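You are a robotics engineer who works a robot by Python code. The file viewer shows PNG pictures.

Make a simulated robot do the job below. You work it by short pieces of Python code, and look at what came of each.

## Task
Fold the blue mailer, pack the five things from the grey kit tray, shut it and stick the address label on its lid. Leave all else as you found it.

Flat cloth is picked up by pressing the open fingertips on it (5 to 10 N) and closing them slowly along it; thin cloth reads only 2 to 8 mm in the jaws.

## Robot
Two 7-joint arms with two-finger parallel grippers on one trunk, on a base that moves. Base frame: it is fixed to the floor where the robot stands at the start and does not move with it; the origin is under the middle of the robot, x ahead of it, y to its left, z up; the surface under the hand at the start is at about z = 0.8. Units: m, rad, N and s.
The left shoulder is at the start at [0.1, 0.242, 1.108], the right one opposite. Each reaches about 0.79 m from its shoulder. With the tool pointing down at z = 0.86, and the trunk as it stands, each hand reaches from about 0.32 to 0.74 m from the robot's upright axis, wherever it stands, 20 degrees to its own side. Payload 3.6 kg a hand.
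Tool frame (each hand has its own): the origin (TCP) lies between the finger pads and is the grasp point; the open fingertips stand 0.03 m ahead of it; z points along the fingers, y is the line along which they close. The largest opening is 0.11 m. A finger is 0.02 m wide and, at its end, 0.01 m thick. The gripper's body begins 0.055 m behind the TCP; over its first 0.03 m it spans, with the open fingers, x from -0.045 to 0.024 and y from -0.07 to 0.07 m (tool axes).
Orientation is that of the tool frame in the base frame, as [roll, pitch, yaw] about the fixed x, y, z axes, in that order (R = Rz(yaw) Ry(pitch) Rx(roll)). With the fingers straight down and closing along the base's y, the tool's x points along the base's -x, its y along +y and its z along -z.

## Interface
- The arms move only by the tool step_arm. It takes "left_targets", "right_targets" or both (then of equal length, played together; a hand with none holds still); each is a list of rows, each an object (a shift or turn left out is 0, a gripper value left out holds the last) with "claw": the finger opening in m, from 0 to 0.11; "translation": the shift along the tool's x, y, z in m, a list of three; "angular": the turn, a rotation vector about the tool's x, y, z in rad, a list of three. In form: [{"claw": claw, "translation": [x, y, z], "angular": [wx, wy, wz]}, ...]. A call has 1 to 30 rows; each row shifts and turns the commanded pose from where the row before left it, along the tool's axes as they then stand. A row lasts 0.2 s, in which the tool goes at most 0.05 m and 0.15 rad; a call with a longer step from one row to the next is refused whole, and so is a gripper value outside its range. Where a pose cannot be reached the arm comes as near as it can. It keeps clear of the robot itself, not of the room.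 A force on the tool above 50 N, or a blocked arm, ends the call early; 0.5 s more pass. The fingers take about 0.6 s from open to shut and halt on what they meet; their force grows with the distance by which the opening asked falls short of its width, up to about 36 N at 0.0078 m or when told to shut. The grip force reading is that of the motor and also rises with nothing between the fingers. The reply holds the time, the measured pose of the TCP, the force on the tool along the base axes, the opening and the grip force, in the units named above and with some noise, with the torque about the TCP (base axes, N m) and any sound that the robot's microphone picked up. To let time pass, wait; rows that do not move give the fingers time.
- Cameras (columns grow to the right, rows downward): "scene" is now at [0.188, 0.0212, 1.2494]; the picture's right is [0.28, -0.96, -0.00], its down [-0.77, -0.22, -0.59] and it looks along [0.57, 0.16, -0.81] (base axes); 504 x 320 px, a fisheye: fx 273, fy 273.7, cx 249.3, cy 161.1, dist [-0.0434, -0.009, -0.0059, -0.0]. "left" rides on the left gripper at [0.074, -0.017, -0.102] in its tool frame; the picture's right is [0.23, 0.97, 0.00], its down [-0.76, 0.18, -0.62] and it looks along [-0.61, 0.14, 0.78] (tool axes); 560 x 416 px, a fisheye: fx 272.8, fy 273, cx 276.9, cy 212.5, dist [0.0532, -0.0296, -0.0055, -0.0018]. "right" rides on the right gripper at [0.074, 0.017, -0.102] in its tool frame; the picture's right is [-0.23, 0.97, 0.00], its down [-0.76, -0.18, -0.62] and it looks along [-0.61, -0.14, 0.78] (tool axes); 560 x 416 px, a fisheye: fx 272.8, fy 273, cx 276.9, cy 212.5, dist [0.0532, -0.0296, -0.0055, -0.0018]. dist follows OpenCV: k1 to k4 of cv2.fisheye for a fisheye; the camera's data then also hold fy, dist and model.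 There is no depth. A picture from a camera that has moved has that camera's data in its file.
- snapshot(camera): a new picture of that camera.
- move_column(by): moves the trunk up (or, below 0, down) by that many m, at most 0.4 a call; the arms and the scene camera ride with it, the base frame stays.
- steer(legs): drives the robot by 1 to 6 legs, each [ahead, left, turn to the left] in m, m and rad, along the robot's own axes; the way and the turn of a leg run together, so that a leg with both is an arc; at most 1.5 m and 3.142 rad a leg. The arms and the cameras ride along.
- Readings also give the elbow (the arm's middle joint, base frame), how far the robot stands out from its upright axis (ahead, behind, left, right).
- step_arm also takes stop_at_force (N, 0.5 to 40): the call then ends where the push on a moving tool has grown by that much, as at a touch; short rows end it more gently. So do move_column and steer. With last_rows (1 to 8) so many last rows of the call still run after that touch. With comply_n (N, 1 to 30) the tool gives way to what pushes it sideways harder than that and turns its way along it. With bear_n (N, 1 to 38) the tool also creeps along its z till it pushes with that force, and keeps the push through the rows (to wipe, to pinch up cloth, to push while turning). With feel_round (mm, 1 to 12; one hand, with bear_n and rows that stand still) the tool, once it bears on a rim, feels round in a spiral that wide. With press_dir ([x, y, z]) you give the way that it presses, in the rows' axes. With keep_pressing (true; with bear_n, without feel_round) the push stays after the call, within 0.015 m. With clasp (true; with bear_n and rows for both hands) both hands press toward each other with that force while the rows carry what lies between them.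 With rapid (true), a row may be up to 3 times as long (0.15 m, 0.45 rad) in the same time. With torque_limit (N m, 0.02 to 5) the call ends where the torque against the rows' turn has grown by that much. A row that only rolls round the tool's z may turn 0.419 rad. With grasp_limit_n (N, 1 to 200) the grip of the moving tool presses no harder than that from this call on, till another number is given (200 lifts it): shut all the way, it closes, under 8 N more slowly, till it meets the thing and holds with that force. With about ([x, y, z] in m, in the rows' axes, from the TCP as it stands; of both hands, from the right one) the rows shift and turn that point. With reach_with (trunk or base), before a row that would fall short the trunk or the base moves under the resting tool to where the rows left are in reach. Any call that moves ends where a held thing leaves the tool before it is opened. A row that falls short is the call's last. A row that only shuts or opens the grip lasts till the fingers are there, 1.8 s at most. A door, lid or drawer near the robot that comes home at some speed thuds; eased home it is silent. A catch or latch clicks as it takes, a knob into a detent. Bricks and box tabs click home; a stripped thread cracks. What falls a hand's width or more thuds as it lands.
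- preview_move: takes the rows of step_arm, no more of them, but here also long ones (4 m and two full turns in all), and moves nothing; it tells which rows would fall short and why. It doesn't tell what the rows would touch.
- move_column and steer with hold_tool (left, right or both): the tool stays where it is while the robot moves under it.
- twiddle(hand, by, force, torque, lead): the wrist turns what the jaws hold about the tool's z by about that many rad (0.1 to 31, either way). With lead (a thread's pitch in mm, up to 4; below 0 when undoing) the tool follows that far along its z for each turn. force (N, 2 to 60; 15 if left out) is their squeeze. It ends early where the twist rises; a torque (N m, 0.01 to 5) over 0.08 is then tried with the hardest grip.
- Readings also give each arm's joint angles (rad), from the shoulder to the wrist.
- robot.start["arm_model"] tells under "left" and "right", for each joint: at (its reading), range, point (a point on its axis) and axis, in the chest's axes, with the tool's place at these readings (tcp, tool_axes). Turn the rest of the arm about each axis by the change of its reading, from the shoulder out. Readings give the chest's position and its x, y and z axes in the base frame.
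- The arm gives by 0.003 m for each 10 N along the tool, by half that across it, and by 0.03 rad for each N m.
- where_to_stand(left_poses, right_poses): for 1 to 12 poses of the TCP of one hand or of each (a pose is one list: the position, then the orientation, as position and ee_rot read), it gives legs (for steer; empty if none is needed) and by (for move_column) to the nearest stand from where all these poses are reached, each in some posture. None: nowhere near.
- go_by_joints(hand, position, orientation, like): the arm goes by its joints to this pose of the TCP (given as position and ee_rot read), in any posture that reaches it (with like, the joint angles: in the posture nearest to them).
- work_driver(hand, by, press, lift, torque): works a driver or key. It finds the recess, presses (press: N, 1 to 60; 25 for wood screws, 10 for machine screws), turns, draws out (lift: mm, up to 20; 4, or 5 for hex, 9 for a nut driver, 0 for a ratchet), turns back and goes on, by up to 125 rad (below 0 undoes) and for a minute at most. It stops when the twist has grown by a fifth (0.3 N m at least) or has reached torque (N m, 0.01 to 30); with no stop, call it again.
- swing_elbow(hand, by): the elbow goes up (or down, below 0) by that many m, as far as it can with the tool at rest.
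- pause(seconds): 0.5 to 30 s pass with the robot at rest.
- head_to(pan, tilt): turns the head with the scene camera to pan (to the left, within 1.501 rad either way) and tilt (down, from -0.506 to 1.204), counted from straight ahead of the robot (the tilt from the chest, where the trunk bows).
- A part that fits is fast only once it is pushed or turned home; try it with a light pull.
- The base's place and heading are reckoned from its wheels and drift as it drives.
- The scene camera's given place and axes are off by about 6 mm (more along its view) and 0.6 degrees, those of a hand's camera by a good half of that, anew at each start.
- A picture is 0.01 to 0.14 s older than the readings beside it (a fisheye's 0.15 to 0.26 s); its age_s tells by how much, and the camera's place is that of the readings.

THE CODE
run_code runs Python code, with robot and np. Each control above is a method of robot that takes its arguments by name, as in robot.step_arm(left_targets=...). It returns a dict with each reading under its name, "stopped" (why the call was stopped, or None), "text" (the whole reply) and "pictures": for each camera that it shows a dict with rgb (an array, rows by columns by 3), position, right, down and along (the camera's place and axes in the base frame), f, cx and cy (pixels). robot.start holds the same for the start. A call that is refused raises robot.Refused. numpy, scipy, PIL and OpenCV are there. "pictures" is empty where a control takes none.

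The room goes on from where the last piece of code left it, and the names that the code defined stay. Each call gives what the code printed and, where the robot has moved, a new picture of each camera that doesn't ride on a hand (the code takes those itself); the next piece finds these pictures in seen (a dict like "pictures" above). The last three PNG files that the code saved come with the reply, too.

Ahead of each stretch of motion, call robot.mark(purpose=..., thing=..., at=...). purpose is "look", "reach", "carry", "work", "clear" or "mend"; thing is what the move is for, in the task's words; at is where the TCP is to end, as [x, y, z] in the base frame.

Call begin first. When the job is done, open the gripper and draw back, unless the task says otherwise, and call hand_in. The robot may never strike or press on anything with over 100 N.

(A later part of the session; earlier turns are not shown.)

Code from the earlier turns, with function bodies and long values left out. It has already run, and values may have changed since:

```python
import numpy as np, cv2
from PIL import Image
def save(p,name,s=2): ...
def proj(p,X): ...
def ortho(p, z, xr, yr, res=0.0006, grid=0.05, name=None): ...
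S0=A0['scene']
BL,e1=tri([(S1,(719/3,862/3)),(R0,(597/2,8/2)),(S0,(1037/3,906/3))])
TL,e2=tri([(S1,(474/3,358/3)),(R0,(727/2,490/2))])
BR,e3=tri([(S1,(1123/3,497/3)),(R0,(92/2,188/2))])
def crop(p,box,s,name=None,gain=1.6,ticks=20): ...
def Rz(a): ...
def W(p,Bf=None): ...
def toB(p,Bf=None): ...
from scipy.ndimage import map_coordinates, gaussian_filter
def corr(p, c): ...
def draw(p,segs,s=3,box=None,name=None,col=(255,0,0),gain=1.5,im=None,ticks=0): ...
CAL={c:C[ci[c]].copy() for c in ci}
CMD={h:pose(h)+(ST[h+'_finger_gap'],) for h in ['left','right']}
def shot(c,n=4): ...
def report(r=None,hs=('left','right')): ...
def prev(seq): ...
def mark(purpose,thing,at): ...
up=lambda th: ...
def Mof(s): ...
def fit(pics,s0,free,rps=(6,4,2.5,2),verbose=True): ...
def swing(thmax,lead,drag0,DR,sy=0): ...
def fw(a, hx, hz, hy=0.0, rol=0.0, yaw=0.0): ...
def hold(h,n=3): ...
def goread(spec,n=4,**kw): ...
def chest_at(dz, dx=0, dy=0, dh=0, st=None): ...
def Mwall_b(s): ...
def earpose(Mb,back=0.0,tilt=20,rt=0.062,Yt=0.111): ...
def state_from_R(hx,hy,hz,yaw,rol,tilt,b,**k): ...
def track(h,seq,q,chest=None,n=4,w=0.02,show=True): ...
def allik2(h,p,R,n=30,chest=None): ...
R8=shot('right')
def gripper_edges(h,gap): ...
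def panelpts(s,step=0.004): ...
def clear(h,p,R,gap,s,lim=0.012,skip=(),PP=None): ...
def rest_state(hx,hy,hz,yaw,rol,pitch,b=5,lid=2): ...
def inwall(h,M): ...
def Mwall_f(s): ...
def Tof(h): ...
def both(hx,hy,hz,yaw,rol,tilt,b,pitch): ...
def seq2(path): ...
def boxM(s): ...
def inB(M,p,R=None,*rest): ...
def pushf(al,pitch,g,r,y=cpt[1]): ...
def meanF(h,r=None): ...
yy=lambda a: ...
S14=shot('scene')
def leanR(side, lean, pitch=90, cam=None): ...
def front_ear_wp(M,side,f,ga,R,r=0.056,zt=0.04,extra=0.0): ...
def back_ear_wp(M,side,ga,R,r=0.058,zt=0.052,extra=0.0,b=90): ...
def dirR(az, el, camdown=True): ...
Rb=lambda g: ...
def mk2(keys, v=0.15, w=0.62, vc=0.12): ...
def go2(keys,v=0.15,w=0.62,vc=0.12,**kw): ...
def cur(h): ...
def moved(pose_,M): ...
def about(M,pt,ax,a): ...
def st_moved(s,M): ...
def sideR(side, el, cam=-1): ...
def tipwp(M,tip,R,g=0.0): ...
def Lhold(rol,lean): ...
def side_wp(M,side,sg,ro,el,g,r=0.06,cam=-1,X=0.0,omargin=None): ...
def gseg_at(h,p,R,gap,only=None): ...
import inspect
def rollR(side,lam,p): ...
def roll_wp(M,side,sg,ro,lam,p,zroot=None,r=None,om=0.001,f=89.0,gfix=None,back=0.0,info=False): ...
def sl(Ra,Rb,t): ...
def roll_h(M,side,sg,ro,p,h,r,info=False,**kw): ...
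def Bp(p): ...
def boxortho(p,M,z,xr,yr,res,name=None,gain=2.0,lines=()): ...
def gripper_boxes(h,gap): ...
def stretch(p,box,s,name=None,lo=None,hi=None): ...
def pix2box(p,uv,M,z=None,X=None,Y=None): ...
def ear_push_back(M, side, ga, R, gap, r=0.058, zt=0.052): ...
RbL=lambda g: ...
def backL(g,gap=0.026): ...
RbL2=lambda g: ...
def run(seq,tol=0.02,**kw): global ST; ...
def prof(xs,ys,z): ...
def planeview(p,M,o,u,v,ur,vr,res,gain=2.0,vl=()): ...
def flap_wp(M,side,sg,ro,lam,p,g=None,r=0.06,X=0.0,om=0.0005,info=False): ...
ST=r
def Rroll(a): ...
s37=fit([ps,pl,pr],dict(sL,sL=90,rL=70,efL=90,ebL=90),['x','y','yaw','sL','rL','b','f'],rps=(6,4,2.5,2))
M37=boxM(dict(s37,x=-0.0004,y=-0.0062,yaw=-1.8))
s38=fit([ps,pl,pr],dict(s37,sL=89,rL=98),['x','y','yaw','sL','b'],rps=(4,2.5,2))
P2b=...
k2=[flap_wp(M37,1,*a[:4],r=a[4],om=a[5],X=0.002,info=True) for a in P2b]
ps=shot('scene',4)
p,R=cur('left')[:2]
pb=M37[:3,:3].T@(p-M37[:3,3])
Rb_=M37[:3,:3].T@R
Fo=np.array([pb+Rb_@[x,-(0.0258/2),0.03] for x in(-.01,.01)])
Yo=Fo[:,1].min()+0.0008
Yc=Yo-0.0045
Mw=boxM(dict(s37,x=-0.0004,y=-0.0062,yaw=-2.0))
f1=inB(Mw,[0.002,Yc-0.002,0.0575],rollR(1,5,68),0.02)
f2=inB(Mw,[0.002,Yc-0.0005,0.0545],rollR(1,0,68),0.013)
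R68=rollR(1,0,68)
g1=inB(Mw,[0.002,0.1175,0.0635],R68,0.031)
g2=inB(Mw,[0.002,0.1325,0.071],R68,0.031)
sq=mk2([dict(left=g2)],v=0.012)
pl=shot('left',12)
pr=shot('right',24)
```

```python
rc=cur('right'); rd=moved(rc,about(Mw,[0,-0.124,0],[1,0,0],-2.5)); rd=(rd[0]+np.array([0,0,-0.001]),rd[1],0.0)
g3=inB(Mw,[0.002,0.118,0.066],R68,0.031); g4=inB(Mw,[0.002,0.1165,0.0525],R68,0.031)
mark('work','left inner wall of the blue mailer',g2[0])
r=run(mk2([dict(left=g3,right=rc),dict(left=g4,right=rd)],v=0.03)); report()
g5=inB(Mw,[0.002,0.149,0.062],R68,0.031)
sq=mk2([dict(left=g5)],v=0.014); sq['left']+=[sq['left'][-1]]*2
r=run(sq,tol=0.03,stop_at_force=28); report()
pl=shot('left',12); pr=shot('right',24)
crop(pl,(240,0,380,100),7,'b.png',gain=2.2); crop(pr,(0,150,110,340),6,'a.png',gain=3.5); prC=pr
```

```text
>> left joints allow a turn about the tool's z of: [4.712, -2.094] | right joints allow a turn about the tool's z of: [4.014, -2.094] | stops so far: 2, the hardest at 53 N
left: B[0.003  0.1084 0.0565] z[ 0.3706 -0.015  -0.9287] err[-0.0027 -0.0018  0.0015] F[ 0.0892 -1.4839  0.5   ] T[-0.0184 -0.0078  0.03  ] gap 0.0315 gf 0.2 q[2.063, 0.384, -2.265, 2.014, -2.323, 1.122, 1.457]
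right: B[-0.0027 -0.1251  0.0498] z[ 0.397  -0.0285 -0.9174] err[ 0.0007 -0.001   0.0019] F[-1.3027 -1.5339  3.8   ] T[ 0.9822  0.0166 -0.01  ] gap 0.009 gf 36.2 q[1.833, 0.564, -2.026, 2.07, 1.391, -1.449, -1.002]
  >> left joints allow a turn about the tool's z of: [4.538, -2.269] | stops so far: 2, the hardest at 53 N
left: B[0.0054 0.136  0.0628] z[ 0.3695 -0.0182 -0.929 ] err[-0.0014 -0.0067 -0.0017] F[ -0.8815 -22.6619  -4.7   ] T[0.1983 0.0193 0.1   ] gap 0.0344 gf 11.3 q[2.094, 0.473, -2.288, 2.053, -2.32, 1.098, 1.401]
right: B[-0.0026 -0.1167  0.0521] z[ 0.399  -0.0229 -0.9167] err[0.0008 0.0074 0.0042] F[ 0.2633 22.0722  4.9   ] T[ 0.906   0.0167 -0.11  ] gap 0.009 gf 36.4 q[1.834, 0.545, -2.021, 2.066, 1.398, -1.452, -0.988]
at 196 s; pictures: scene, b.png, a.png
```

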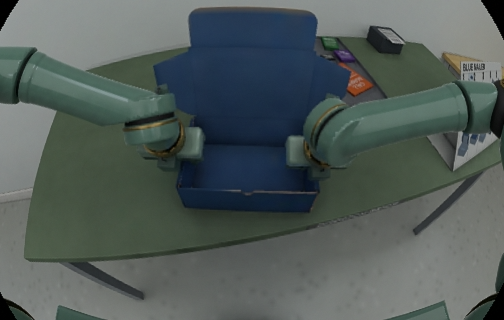

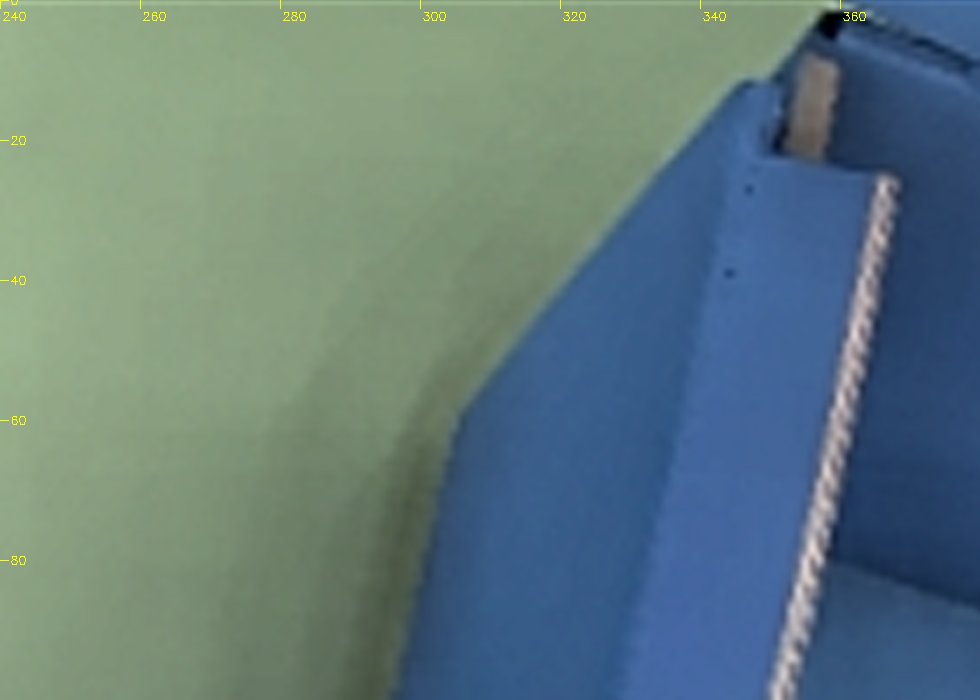

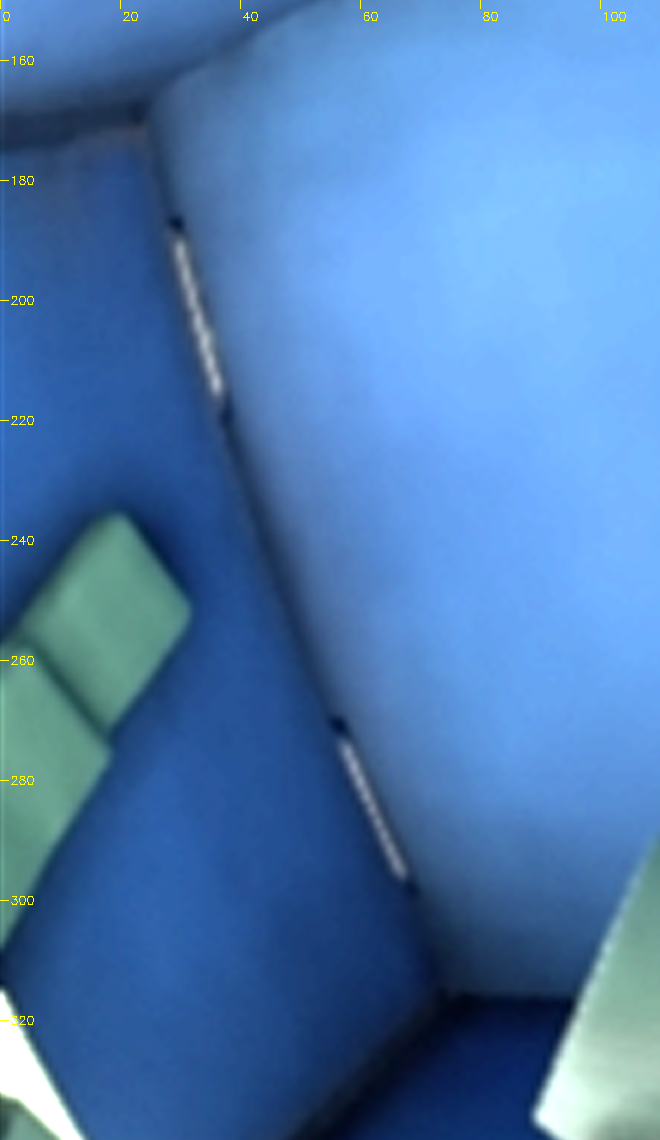

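```python
g6=inB(Mw,[0.002,0.141,0.054],R68,0.026); g7=inB(Mw,[0.002,0.133,0.046],R68,0.018); g8=inB(Mw,[0.002,0.130,0.035],R68,0.018)
sq=mk2([dict(left=g6,right=rc),dict(left=g7),dict(left=g8)],v=0.014,vc=0.02)
for h in sq: sq[h]+=[sq[h][-1]]*3
mark('work','tabs of the left inner wall',g8[0])
r=run(sq,tol=0.03); report()
pl=shot('left',12); pr=shot('right',24)
crop(pl,(240,0,380,100),7,'b.png',gain=2.2); crop(pr,(0,150,110,340),6,'a.png',gain=3.5); prD=pr
```

```text
>> left joints allow a turn about the tool's z of: [4.712, -2.094] | right joints allow a turn about the tool's z of: [4.014, -2.094] | heard: click, click | stops so far: 2, the hardest at 53 N
left: B[0.0036 0.1214 0.0459] z[ 0.3471 -0.0195 -0.9376] err[-0.0025 -0.0023  0.0084] F[-1.177 -4.633 19.7  ] T[ 0.0374  1.0596 -0.05  ] gap 0.0193 gf 2.6 q[2.032, 0.419, -2.278, 1.995, -2.309, 1.087, 1.415]
right: B[-0.0023 -0.1242  0.0503] z[ 0.3947 -0.0134 -0.9187] err[0.0011 0.0019 0.0012] F[ 0.0843 10.2549  0.7   ] T[ 0.0775  0.0222 -0.17  ] gap 0.0089 gf 36.6 q[1.82, 0.571, -2.023, 2.065, 1.375, -1.429, -1.011]
at 199 s; pictures: scene, b.png, a.png
```

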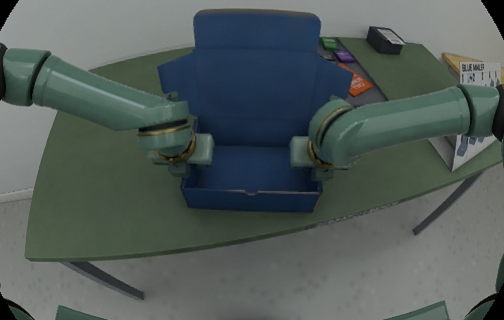

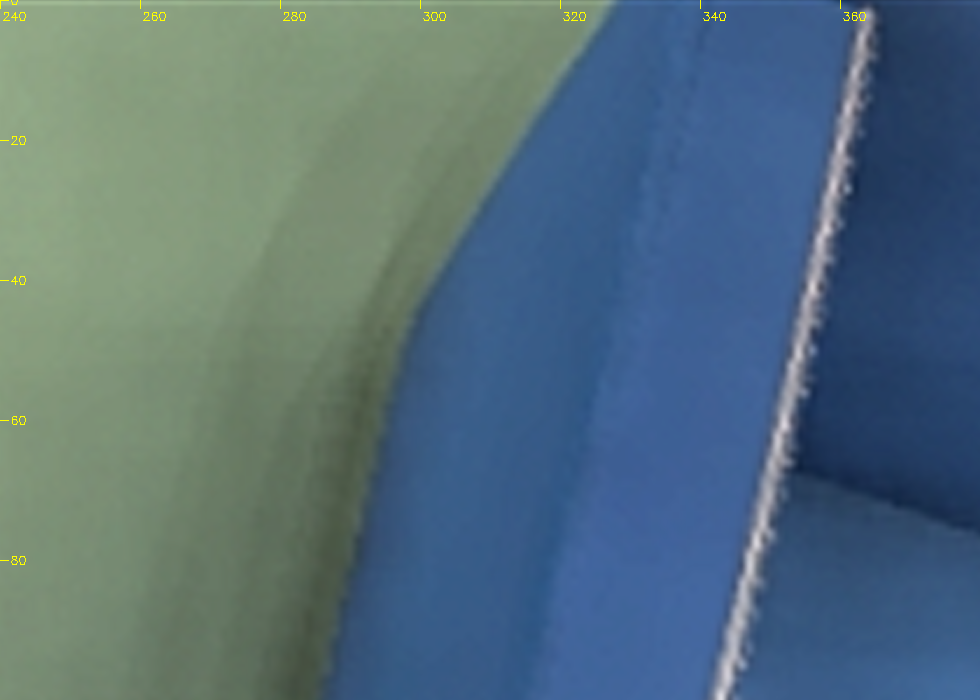

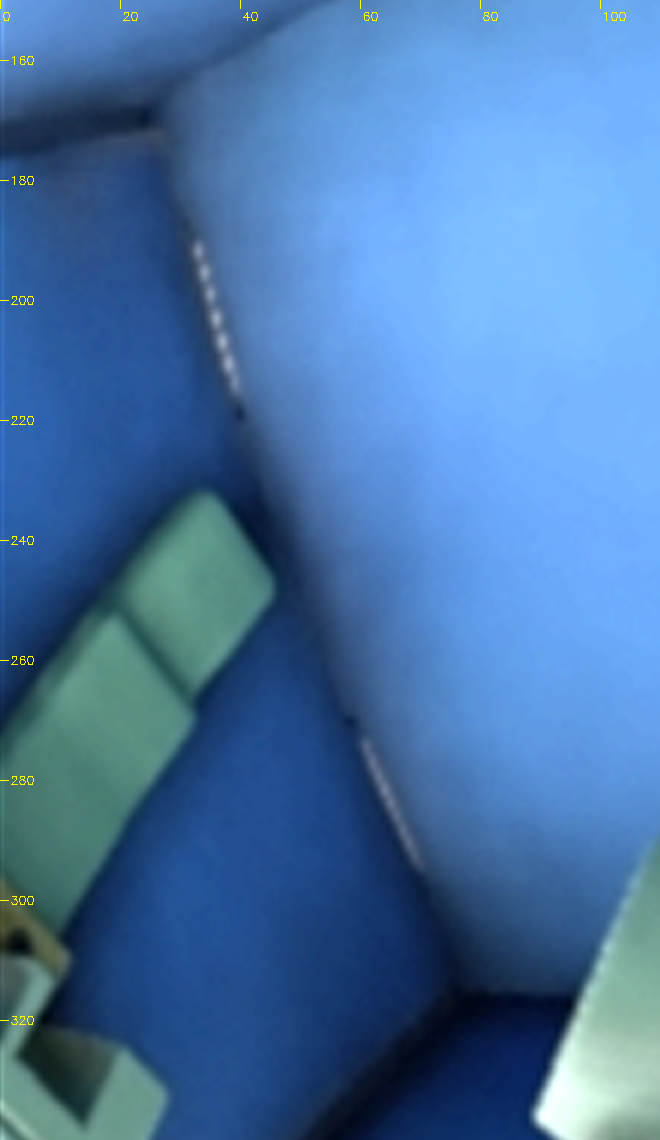

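```python
pl=shot('left',60); pr=shot('right',60); ps=shot('scene',8)
sF=dict(s38,sL=90,rL=180,sR=90,rR=180,efL=90,ebL=90)
s40=fit([ps,pl,pr],sF,['x','y','yaw','b','f'],rps=(6,4,2.5,2)); M40=boxM(s40)
def tabw(p,side,M):
    lin=(p['rgb']/255.)**2.2; zs=np.arange(-0.006,0.014,0.0002); out=[]
    print('cam',M[:3,:3].T@(toB(p['position'])-M[:3,3]))
    for xc in (0.04,-0.044):
        def pf(xs):
            o=[]
            for x in xs:
                P=np.c_[np.full(len(zs),x),np.full(len(zs),side*0.1148),zs]@M[:3,:3].T+M[:3,3]; u=proj(p,W(P))
                o.append(np.stack([map_coordinates(lin[...,k],[u[:,1],u[:,0]],order=1) for k in range(3)],1))
            return np.mean(o,0)
        a=pf(np.linspace(xc-0.008,xc+0.008,60)); k=np.mean(a[-15:,0])/np.mean(a[-15:,2])
        ex=a[:,0]-a[:,2]*np.interp(zs,[zs[0],zs[-1]],[a[:10,0].mean()/a[:10,2].mean(),k]); i=ex.argmax()
        wallb=a[min(i+22,len(zs)-6):min(i+32,len(zs)),2].mean()
        print(f'x{xc}: peak z{zs[i]:.4f} int {ex[max(0,i-18):i+18].sum()*0.2:.4f} wall blue {wallb:.4f} floor blue {a[max(0,i-30):max(3,i-20),2].mean():.4f} ratio {ex[max(0,i-18):i+18].sum()*0.2/wallb:.2f} r/b {k:.3f}')
print('left tabs, pressed'); tabw(pr,1,M40)
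print('left tabs before drop'); tabw(prC,1,boxM(dict(s40,y=s40['y']+0.0072,z=0.0045)))
print('right tabs'); tabw(pl,-1,M40)
u=proj(pl,W(inB(M40,[0,-0.115,0])[0][None]))[0].astype(int)
Image.fromarray(np.hstack([crop(pr,(0,150,110,340),6,gain=3.5),crop(pl,(u[0]-55,u[1]-95,min(560,u[0]+55),u[1]+95),6,gain=3.5)])).save('a.png')
```

```text
[139, 49, 31] med px 0.33 x=-0.0003, y=-0.0023, yaw=-2.5(0.1), b=85.4(0.4), f=90.0(0.4)
left tabs, pressed
cam [ 0.0319 -0.1365  0.1705]
x0.04: peak z-0.0008 int 0.0223 wall blue 0.0104 floor blue 0.0260 ratio 2.14 r/b 0.060
x-0.044: peak z-0.0010 int 0.0099 wall blue 0.0079 floor blue 0.0170 ratio 1.25 r/b 0.035
left tabs before drop
cam [ 0.0317 -0.1363  0.1734]
x0.04: peak z0.0022 int 0.0423 wall blue 0.0134 floor blue 0.0231 ratio 3.15 r/b 0.062
x-0.044: peak z0.0020 int 0.0204 wall blue 0.0100 floor blue 0.0174 ratio 2.03 r/b 0.038
right tabs
cam [0.0287 0.1388 0.1594]
x0.04: peak z-0.0000 int 0.0182 wall blue 0.0101 floor blue 0.0302 ratio 1.79 r/b 0.042
x-0.044: peak z-0.0000 int 0.0143 wall blue 0.0081 floor blue 0.0215 ratio 1.77 r/b 0.029
at 199 s; pictures: a.png
```

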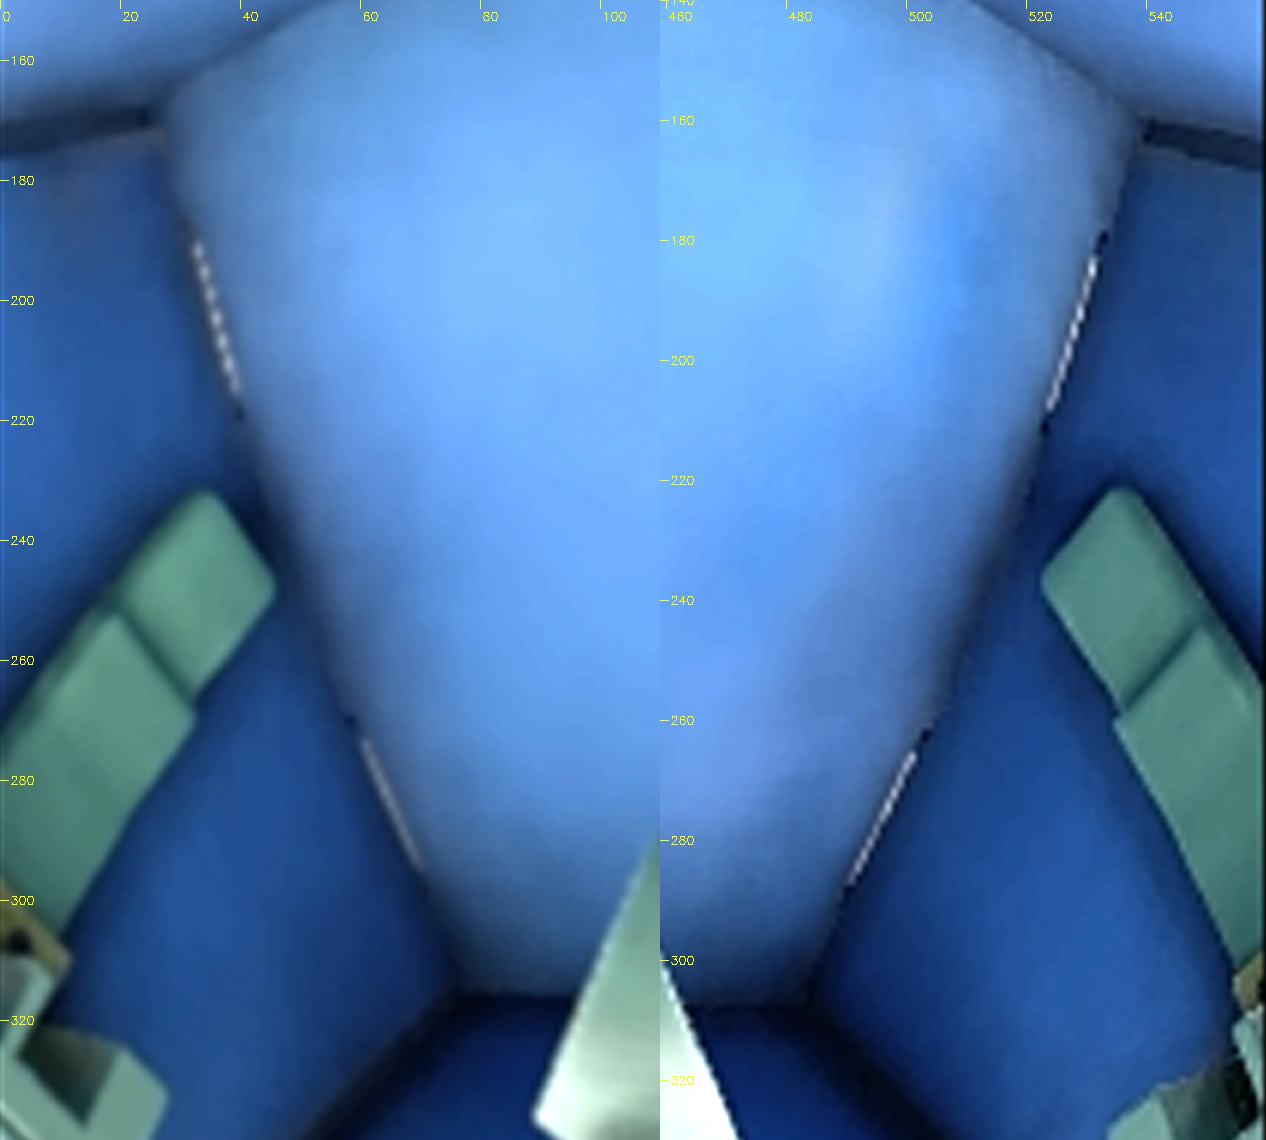

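```python
rc=cur('right'); lc=cur('left')
q1=(rc[0]+np.array([0.004,-0.006,0.004]),rc[1],0.019); q2=(rc[0]+np.array([0.004,-0.010,-0.012]),rc[1],0.019)
l1=(lc[0]+np.array([0,0.002,0.004]),lc[1],0.018)
sq=mk2([dict(right=q1,left=l1),dict(right=q2)],v=0.016,vc=0.03)
for h in sq: sq[h]+=[sq[h][-1]]*3
mark('work','tabs of the right inner wall',q2[0])
r=run(sq,tol=0.03); report()
pl=shot('left',60); print('right tabs'); tabw(pl,-1,M40)
```

```text
>> left joints allow a turn about the tool's z of: [4.712, -2.094] | right joints allow a turn about the tool's z of: [4.014, -2.094] | stops so far: 2, the hardest at 53 N
left: B[0.0033 0.1215 0.0463] z[ 0.3437 -0.0097 -0.939 ] err[-0.0028 -0.0042  0.0048] F[  5.0288 -14.5973  11.2   ] T[0.2895 1.0801 0.44  ] gap 0.0199 gf 5.4 q[2.032, 0.412, -2.276, 1.99, -2.307, 1.1, 1.422]
right: B[-0.     -0.1303  0.0483] z[ 0.3838 -0.009  -0.9234] err[-0.0006  0.0058  0.0112] F[-0.3931 14.9434 23.4   ] T[-0.0208  0.8391  0.    ] gap 0.0201 gf 6.4 q[1.813, 0.595, -2.018, 2.053, 1.382, -1.405, -1.059]
right tabs
cam [0.0298 0.1379 0.1617]
x0.04: peak z0.0020 int 0.0207 wall blue 0.0111 floor blue 0.0304 ratio 1.86 r/b 0.044
x-0.044: peak z0.0028 int 0.0129 wall blue 0.0075 floor blue 0.0203 ratio 1.73 r/b 0.031
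at 202 s; pictures: scene
```

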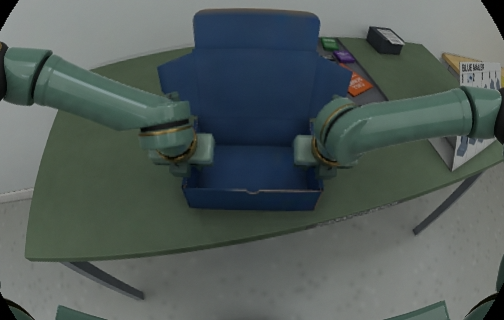

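```python
st0={k:corr(v,CAL[k]) for k,v in robot.start['pictures'].items()}
print({k:(v['position'],v['along']) for k,v in st0.items()})
save(st0['scene'],'s.png',3); save(st0['right'],'r.png',2)
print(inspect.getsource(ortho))
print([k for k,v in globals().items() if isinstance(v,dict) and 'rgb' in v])
```

```text
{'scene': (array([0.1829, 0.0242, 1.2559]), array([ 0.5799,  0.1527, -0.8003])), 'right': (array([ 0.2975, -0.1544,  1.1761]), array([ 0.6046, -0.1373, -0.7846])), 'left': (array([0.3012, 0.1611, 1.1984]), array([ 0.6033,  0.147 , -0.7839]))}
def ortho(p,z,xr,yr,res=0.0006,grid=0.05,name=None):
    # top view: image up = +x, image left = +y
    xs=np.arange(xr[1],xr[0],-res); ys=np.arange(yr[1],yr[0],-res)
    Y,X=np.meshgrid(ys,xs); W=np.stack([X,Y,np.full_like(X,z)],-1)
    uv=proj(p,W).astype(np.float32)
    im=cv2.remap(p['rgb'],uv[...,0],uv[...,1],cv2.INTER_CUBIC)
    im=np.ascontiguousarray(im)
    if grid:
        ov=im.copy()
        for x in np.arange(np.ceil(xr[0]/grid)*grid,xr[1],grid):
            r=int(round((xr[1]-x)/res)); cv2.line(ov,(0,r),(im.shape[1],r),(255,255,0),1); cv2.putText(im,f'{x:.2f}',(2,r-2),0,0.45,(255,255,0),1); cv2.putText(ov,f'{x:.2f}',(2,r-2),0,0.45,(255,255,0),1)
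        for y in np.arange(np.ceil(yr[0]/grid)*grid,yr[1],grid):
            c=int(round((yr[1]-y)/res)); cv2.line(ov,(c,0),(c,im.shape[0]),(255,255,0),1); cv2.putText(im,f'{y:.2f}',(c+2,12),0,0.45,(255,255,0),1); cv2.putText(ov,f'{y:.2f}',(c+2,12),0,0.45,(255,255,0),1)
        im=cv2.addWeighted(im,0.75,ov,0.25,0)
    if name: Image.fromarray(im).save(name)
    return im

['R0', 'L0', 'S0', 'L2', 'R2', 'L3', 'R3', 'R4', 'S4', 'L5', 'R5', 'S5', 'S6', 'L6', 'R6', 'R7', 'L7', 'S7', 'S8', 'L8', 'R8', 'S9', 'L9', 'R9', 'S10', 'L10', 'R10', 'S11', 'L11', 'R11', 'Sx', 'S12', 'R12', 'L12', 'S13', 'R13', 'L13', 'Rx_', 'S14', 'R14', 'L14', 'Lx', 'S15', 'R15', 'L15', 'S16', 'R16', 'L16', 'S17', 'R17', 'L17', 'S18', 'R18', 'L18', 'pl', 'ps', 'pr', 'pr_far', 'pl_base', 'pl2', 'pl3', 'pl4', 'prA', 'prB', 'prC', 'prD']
at 202 s; pictures: s.png, r.png
```

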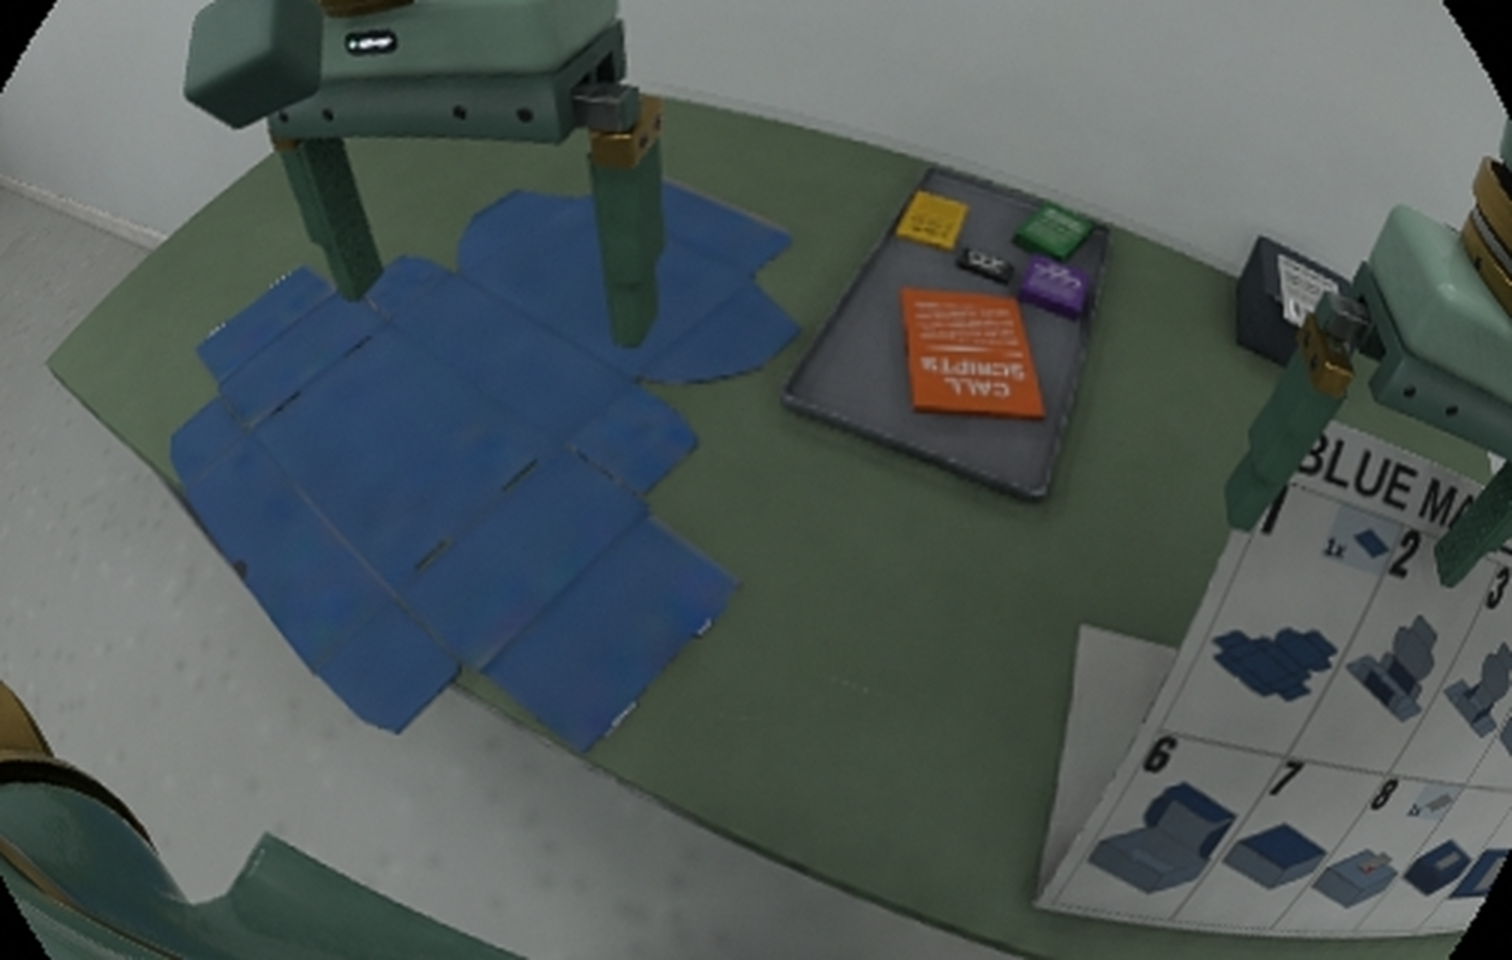

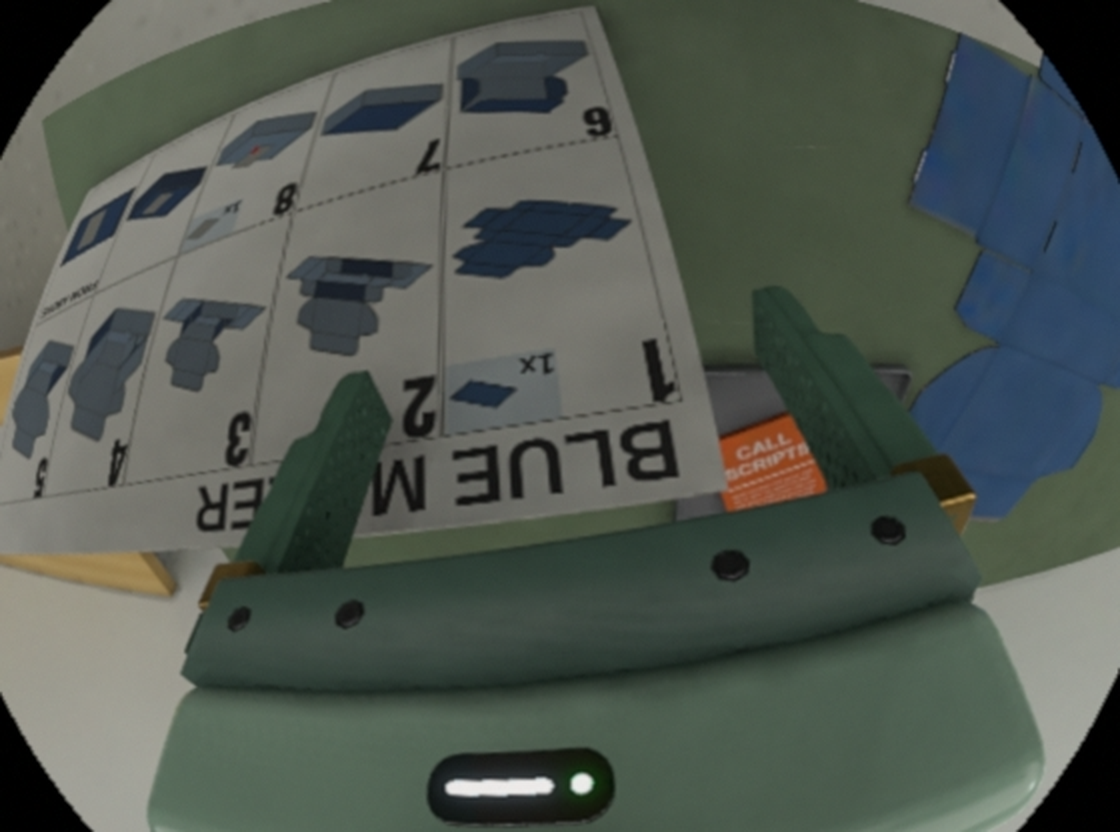

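```python
print(S0['position'],S0['rgb'].shape)
ortho(S0 if np.allclose(S0['position'],st0['scene']['position'],atol=0.02) else st0['scene'],0.812,(0.22,1.05),(-0.50,0.55),res=0.0009,name='a.png')
ortho(st0['scene'],0.815,(0.53,1.02),(-0.18,0.16),res=0.0005,name='b.png',grid=0.05)
crop(st0['scene'],(255,45,380,175),9,'c.png',gain=1.8)
```

```text
[0.188  0.0212 1.2494] (320, 504, 3)
at 202 s; pictures: a.png, b.png, c.png
```

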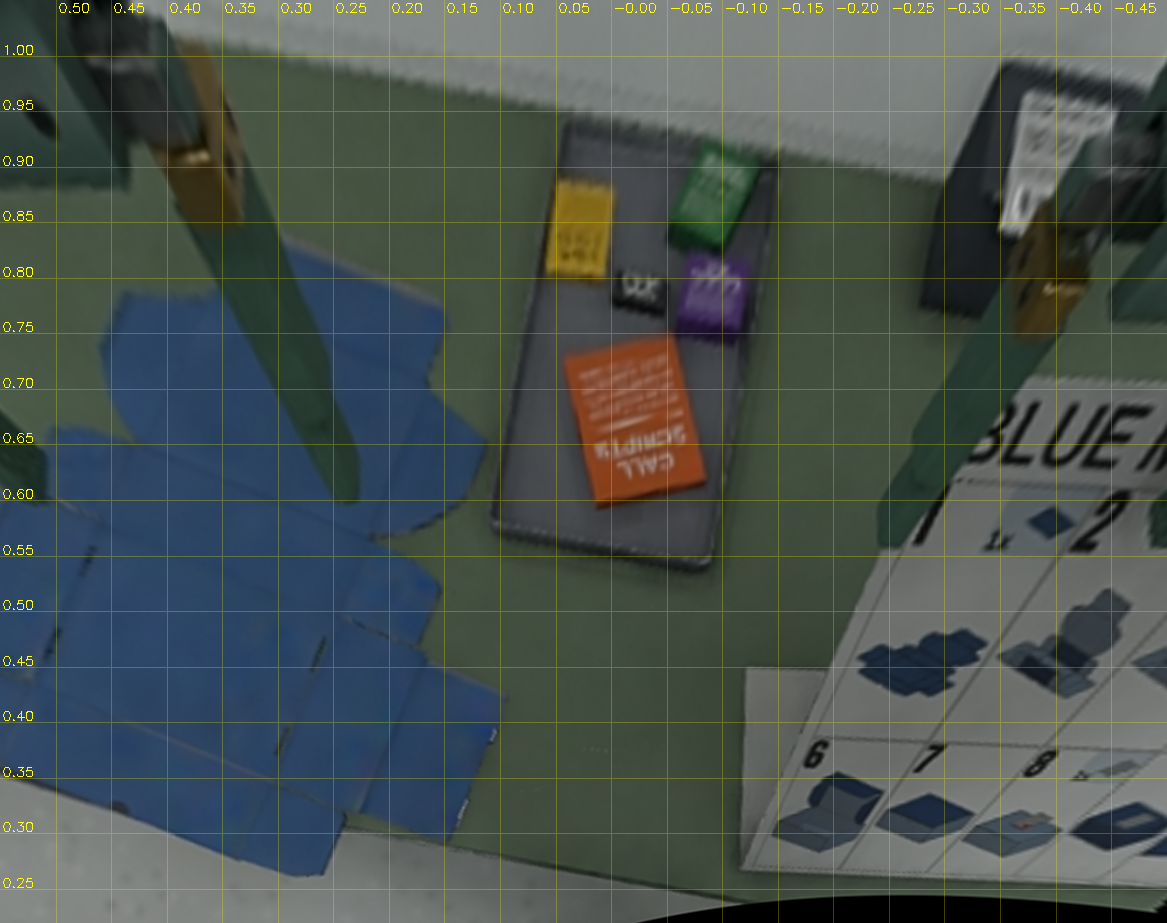

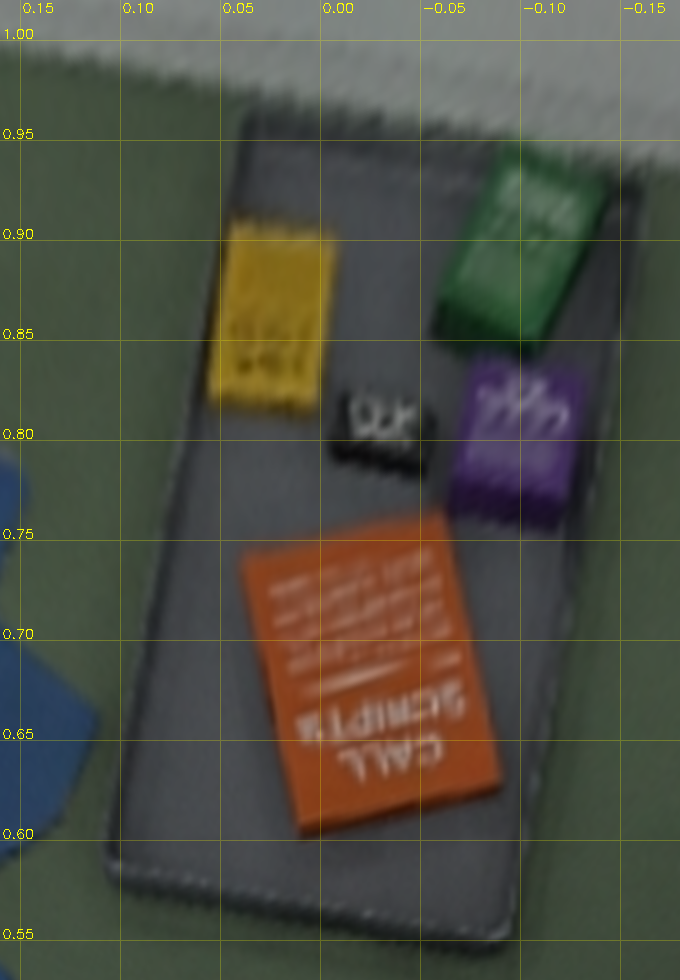

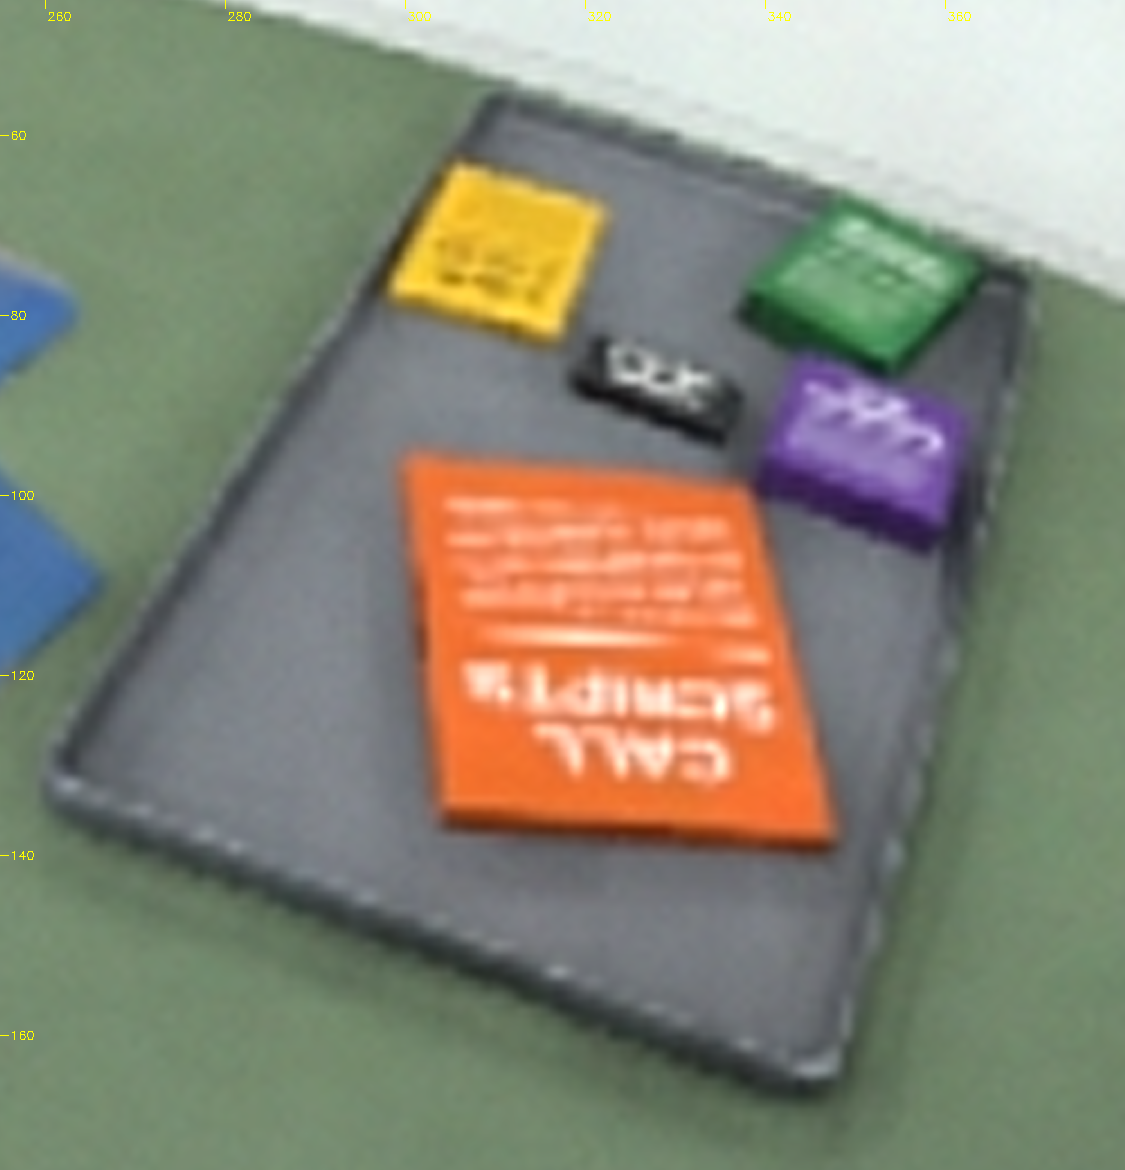

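```python
names=['R0','L0','L2','R2','L3','R3','R4','L5','R5','L6','R6','R7','L7','L8','R8','L9','R9','L10','R10','L11','R11','R12','L12','R13','L13','R14','L14','R15','L15','R16','L16','R17','L17','R18','L18']
ims=[]
for n in names:
    im=cv2.resize(np.clip(globals()[n]['rgb']*1.5,0,255).astype(np.uint8),(224,166),interpolation=cv2.INTER_AREA); cv2.putText(im,n,(4,16),0,0.6,(255,255,0),2); ims.append(im)
Image.fromarray(np.vstack([np.hstack(ims[i*7:i*7+7]) for i in range(5)])).save('a.png')
```

```text
at 202 s; pictures: a.png
```

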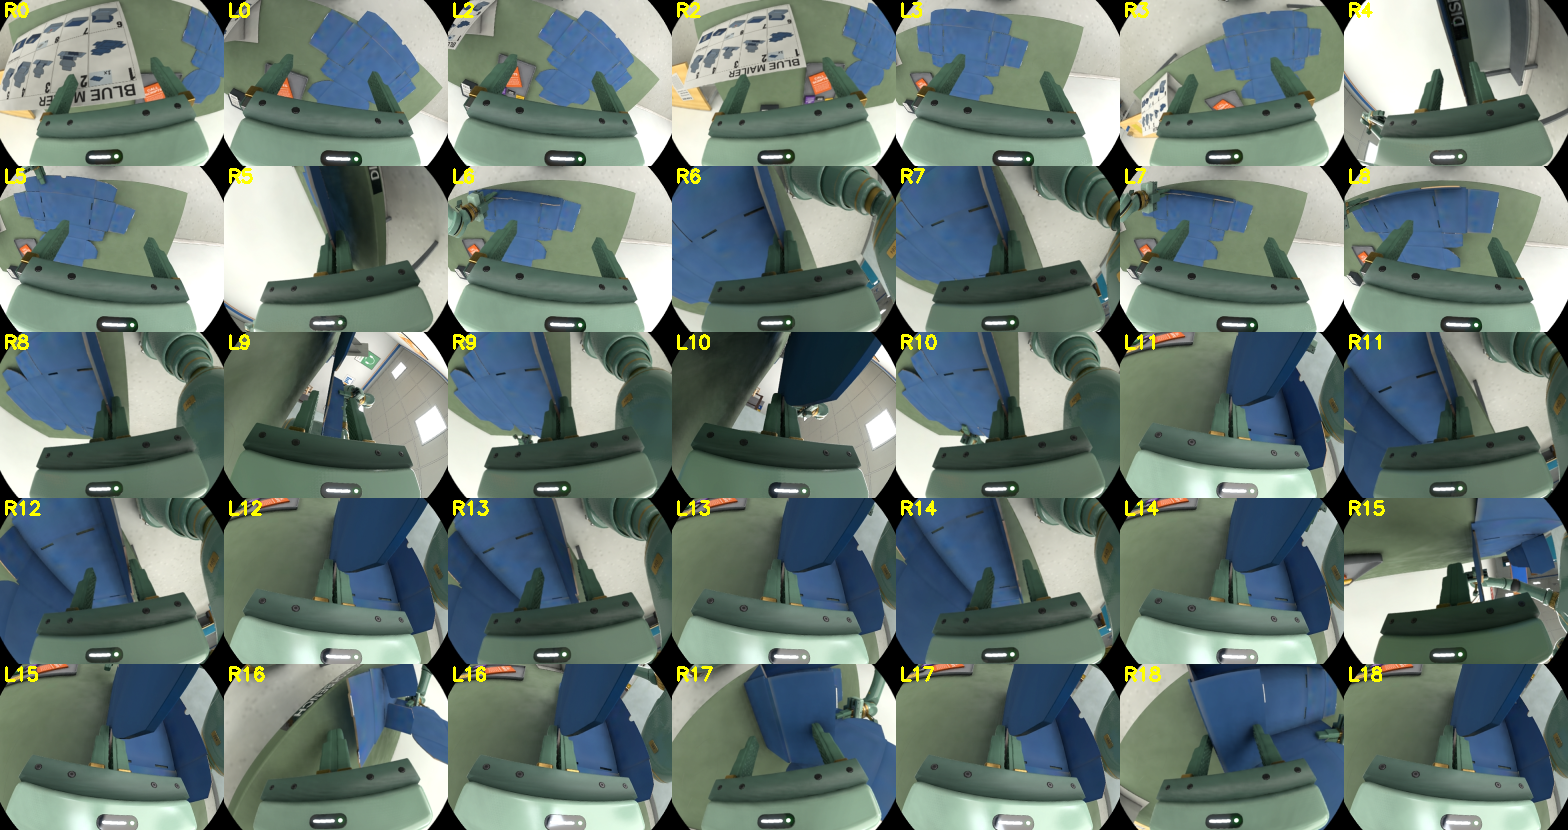

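```python
p=R8; x0,y0,h0=ST['robot x, y, heading']; print(p['position'],x0,y0,h0)
im=crop(p,(280,0,560,300),4,gain=1.8,ticks=20)
for z,col in [(0.5,(0,255,255)),(0.6,(0,255,0)),(0.7,(255,128,0)),(0.8,(255,0,0)),(0.9,(255,0,255)),(1.0,(255,255,0))]:
    for xx in (-0.1,-0.05,0,0.05,0.1,0.15,0.2):
        P=np.array([x0,y0,0])+Rz(h0)@np.array([xx,0,z]); u=(proj(p,P[None])[0]-[280,0])*4
        cv2.circle(im,(int(u[0]),int(u[1])),4,col,-1); cv2.putText(im,f'{xx:.2f}' if xx else f'z{z}',(int(u[0])+4,int(u[1])-4),0,0.5,col,1)
Image.fromarray(im).save('a.png')
print(Rz(-h0)@(p['position']-[x0,y0,0]))
```

```text
[0.3053 0.2317 1.0212] 0.0288 0.5864 -0.4
[ 0.3928 -0.2191  1.0212]
at 202 s; pictures: a.png
```

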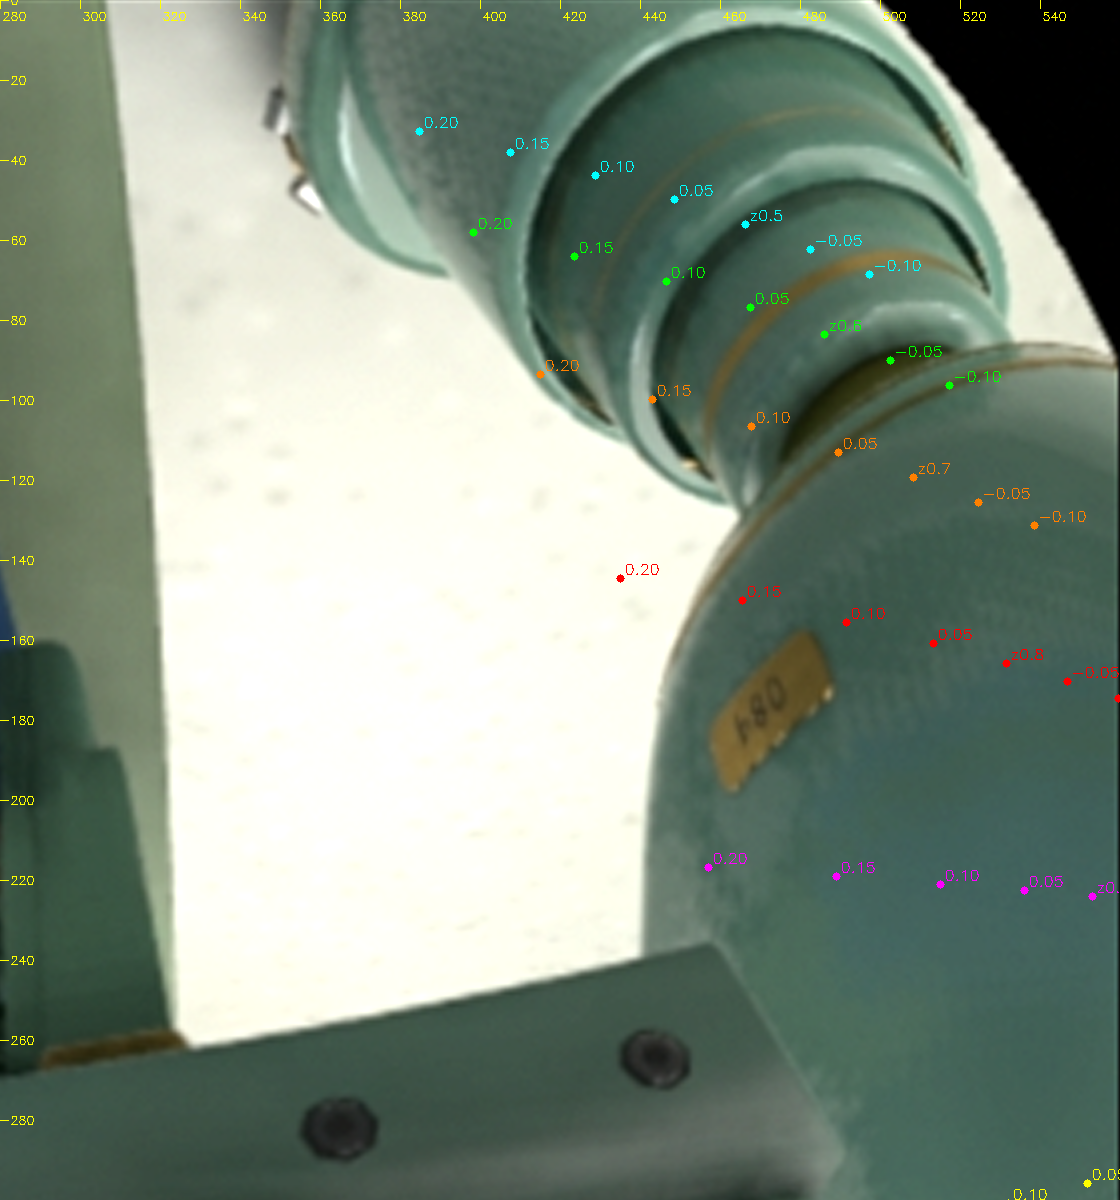

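```python
ps=shot('scene',8)
# table edge from the present picture and the earlier one without the arm in the way
def edge_fit(p,cols):
    pts=[]
    for u in cols:
        col=p['rgb'][:,u].astype(float); gr=col[:,1]-0.5*(col[:,0]+col[:,2]); lum=col.mean(1)
        rows=[v for v in range(150,300) if gr[v]>12 and gr[v+6]<8 and lum[v+8]>lum[v]+8 and gr[v-4]>14]
        if rows: pts.append((u,rows[0]))
    return np.array(pts)
im=crop(ps,(0,100,504,320),3,gain=1.7,ticks=20)
E=np.array([[0.268+0.187*y,y,0.7985] for y in np.linspace(-0.4,0.98,30)])
draw(ps,[(E[i],E[i+1]) for i in range(29)],3,(0,100,504,320),'a.png',im=im)
print('sheet',BL,TL,BR)
print(Rz(-ST['robot x, y, heading'][2])@(np.array(ST['chest position'])-[*ST['robot x, y, heading'][:2],0]))
crop(st0['scene'],(395,60,470,135),12,'b.png',gain=2)
S_=[n for n in ['S4','S5','S6','S7','S8','S9','S10','S11','S12','S13','S14','S15','S16','S17','S18']]
crop(S14,(355,15,420,62),16,'c.png',gain=2)
```

```text
sheet [ 0.2734 -0.1232  0.7954] [ 0.4045 -0.1322  1.0772] [ 0.2552 -0.5505  0.7892]
[ 0.0691 -0.0017  1.1404]
at 202 s; pictures: a.png, b.png, c.png
```

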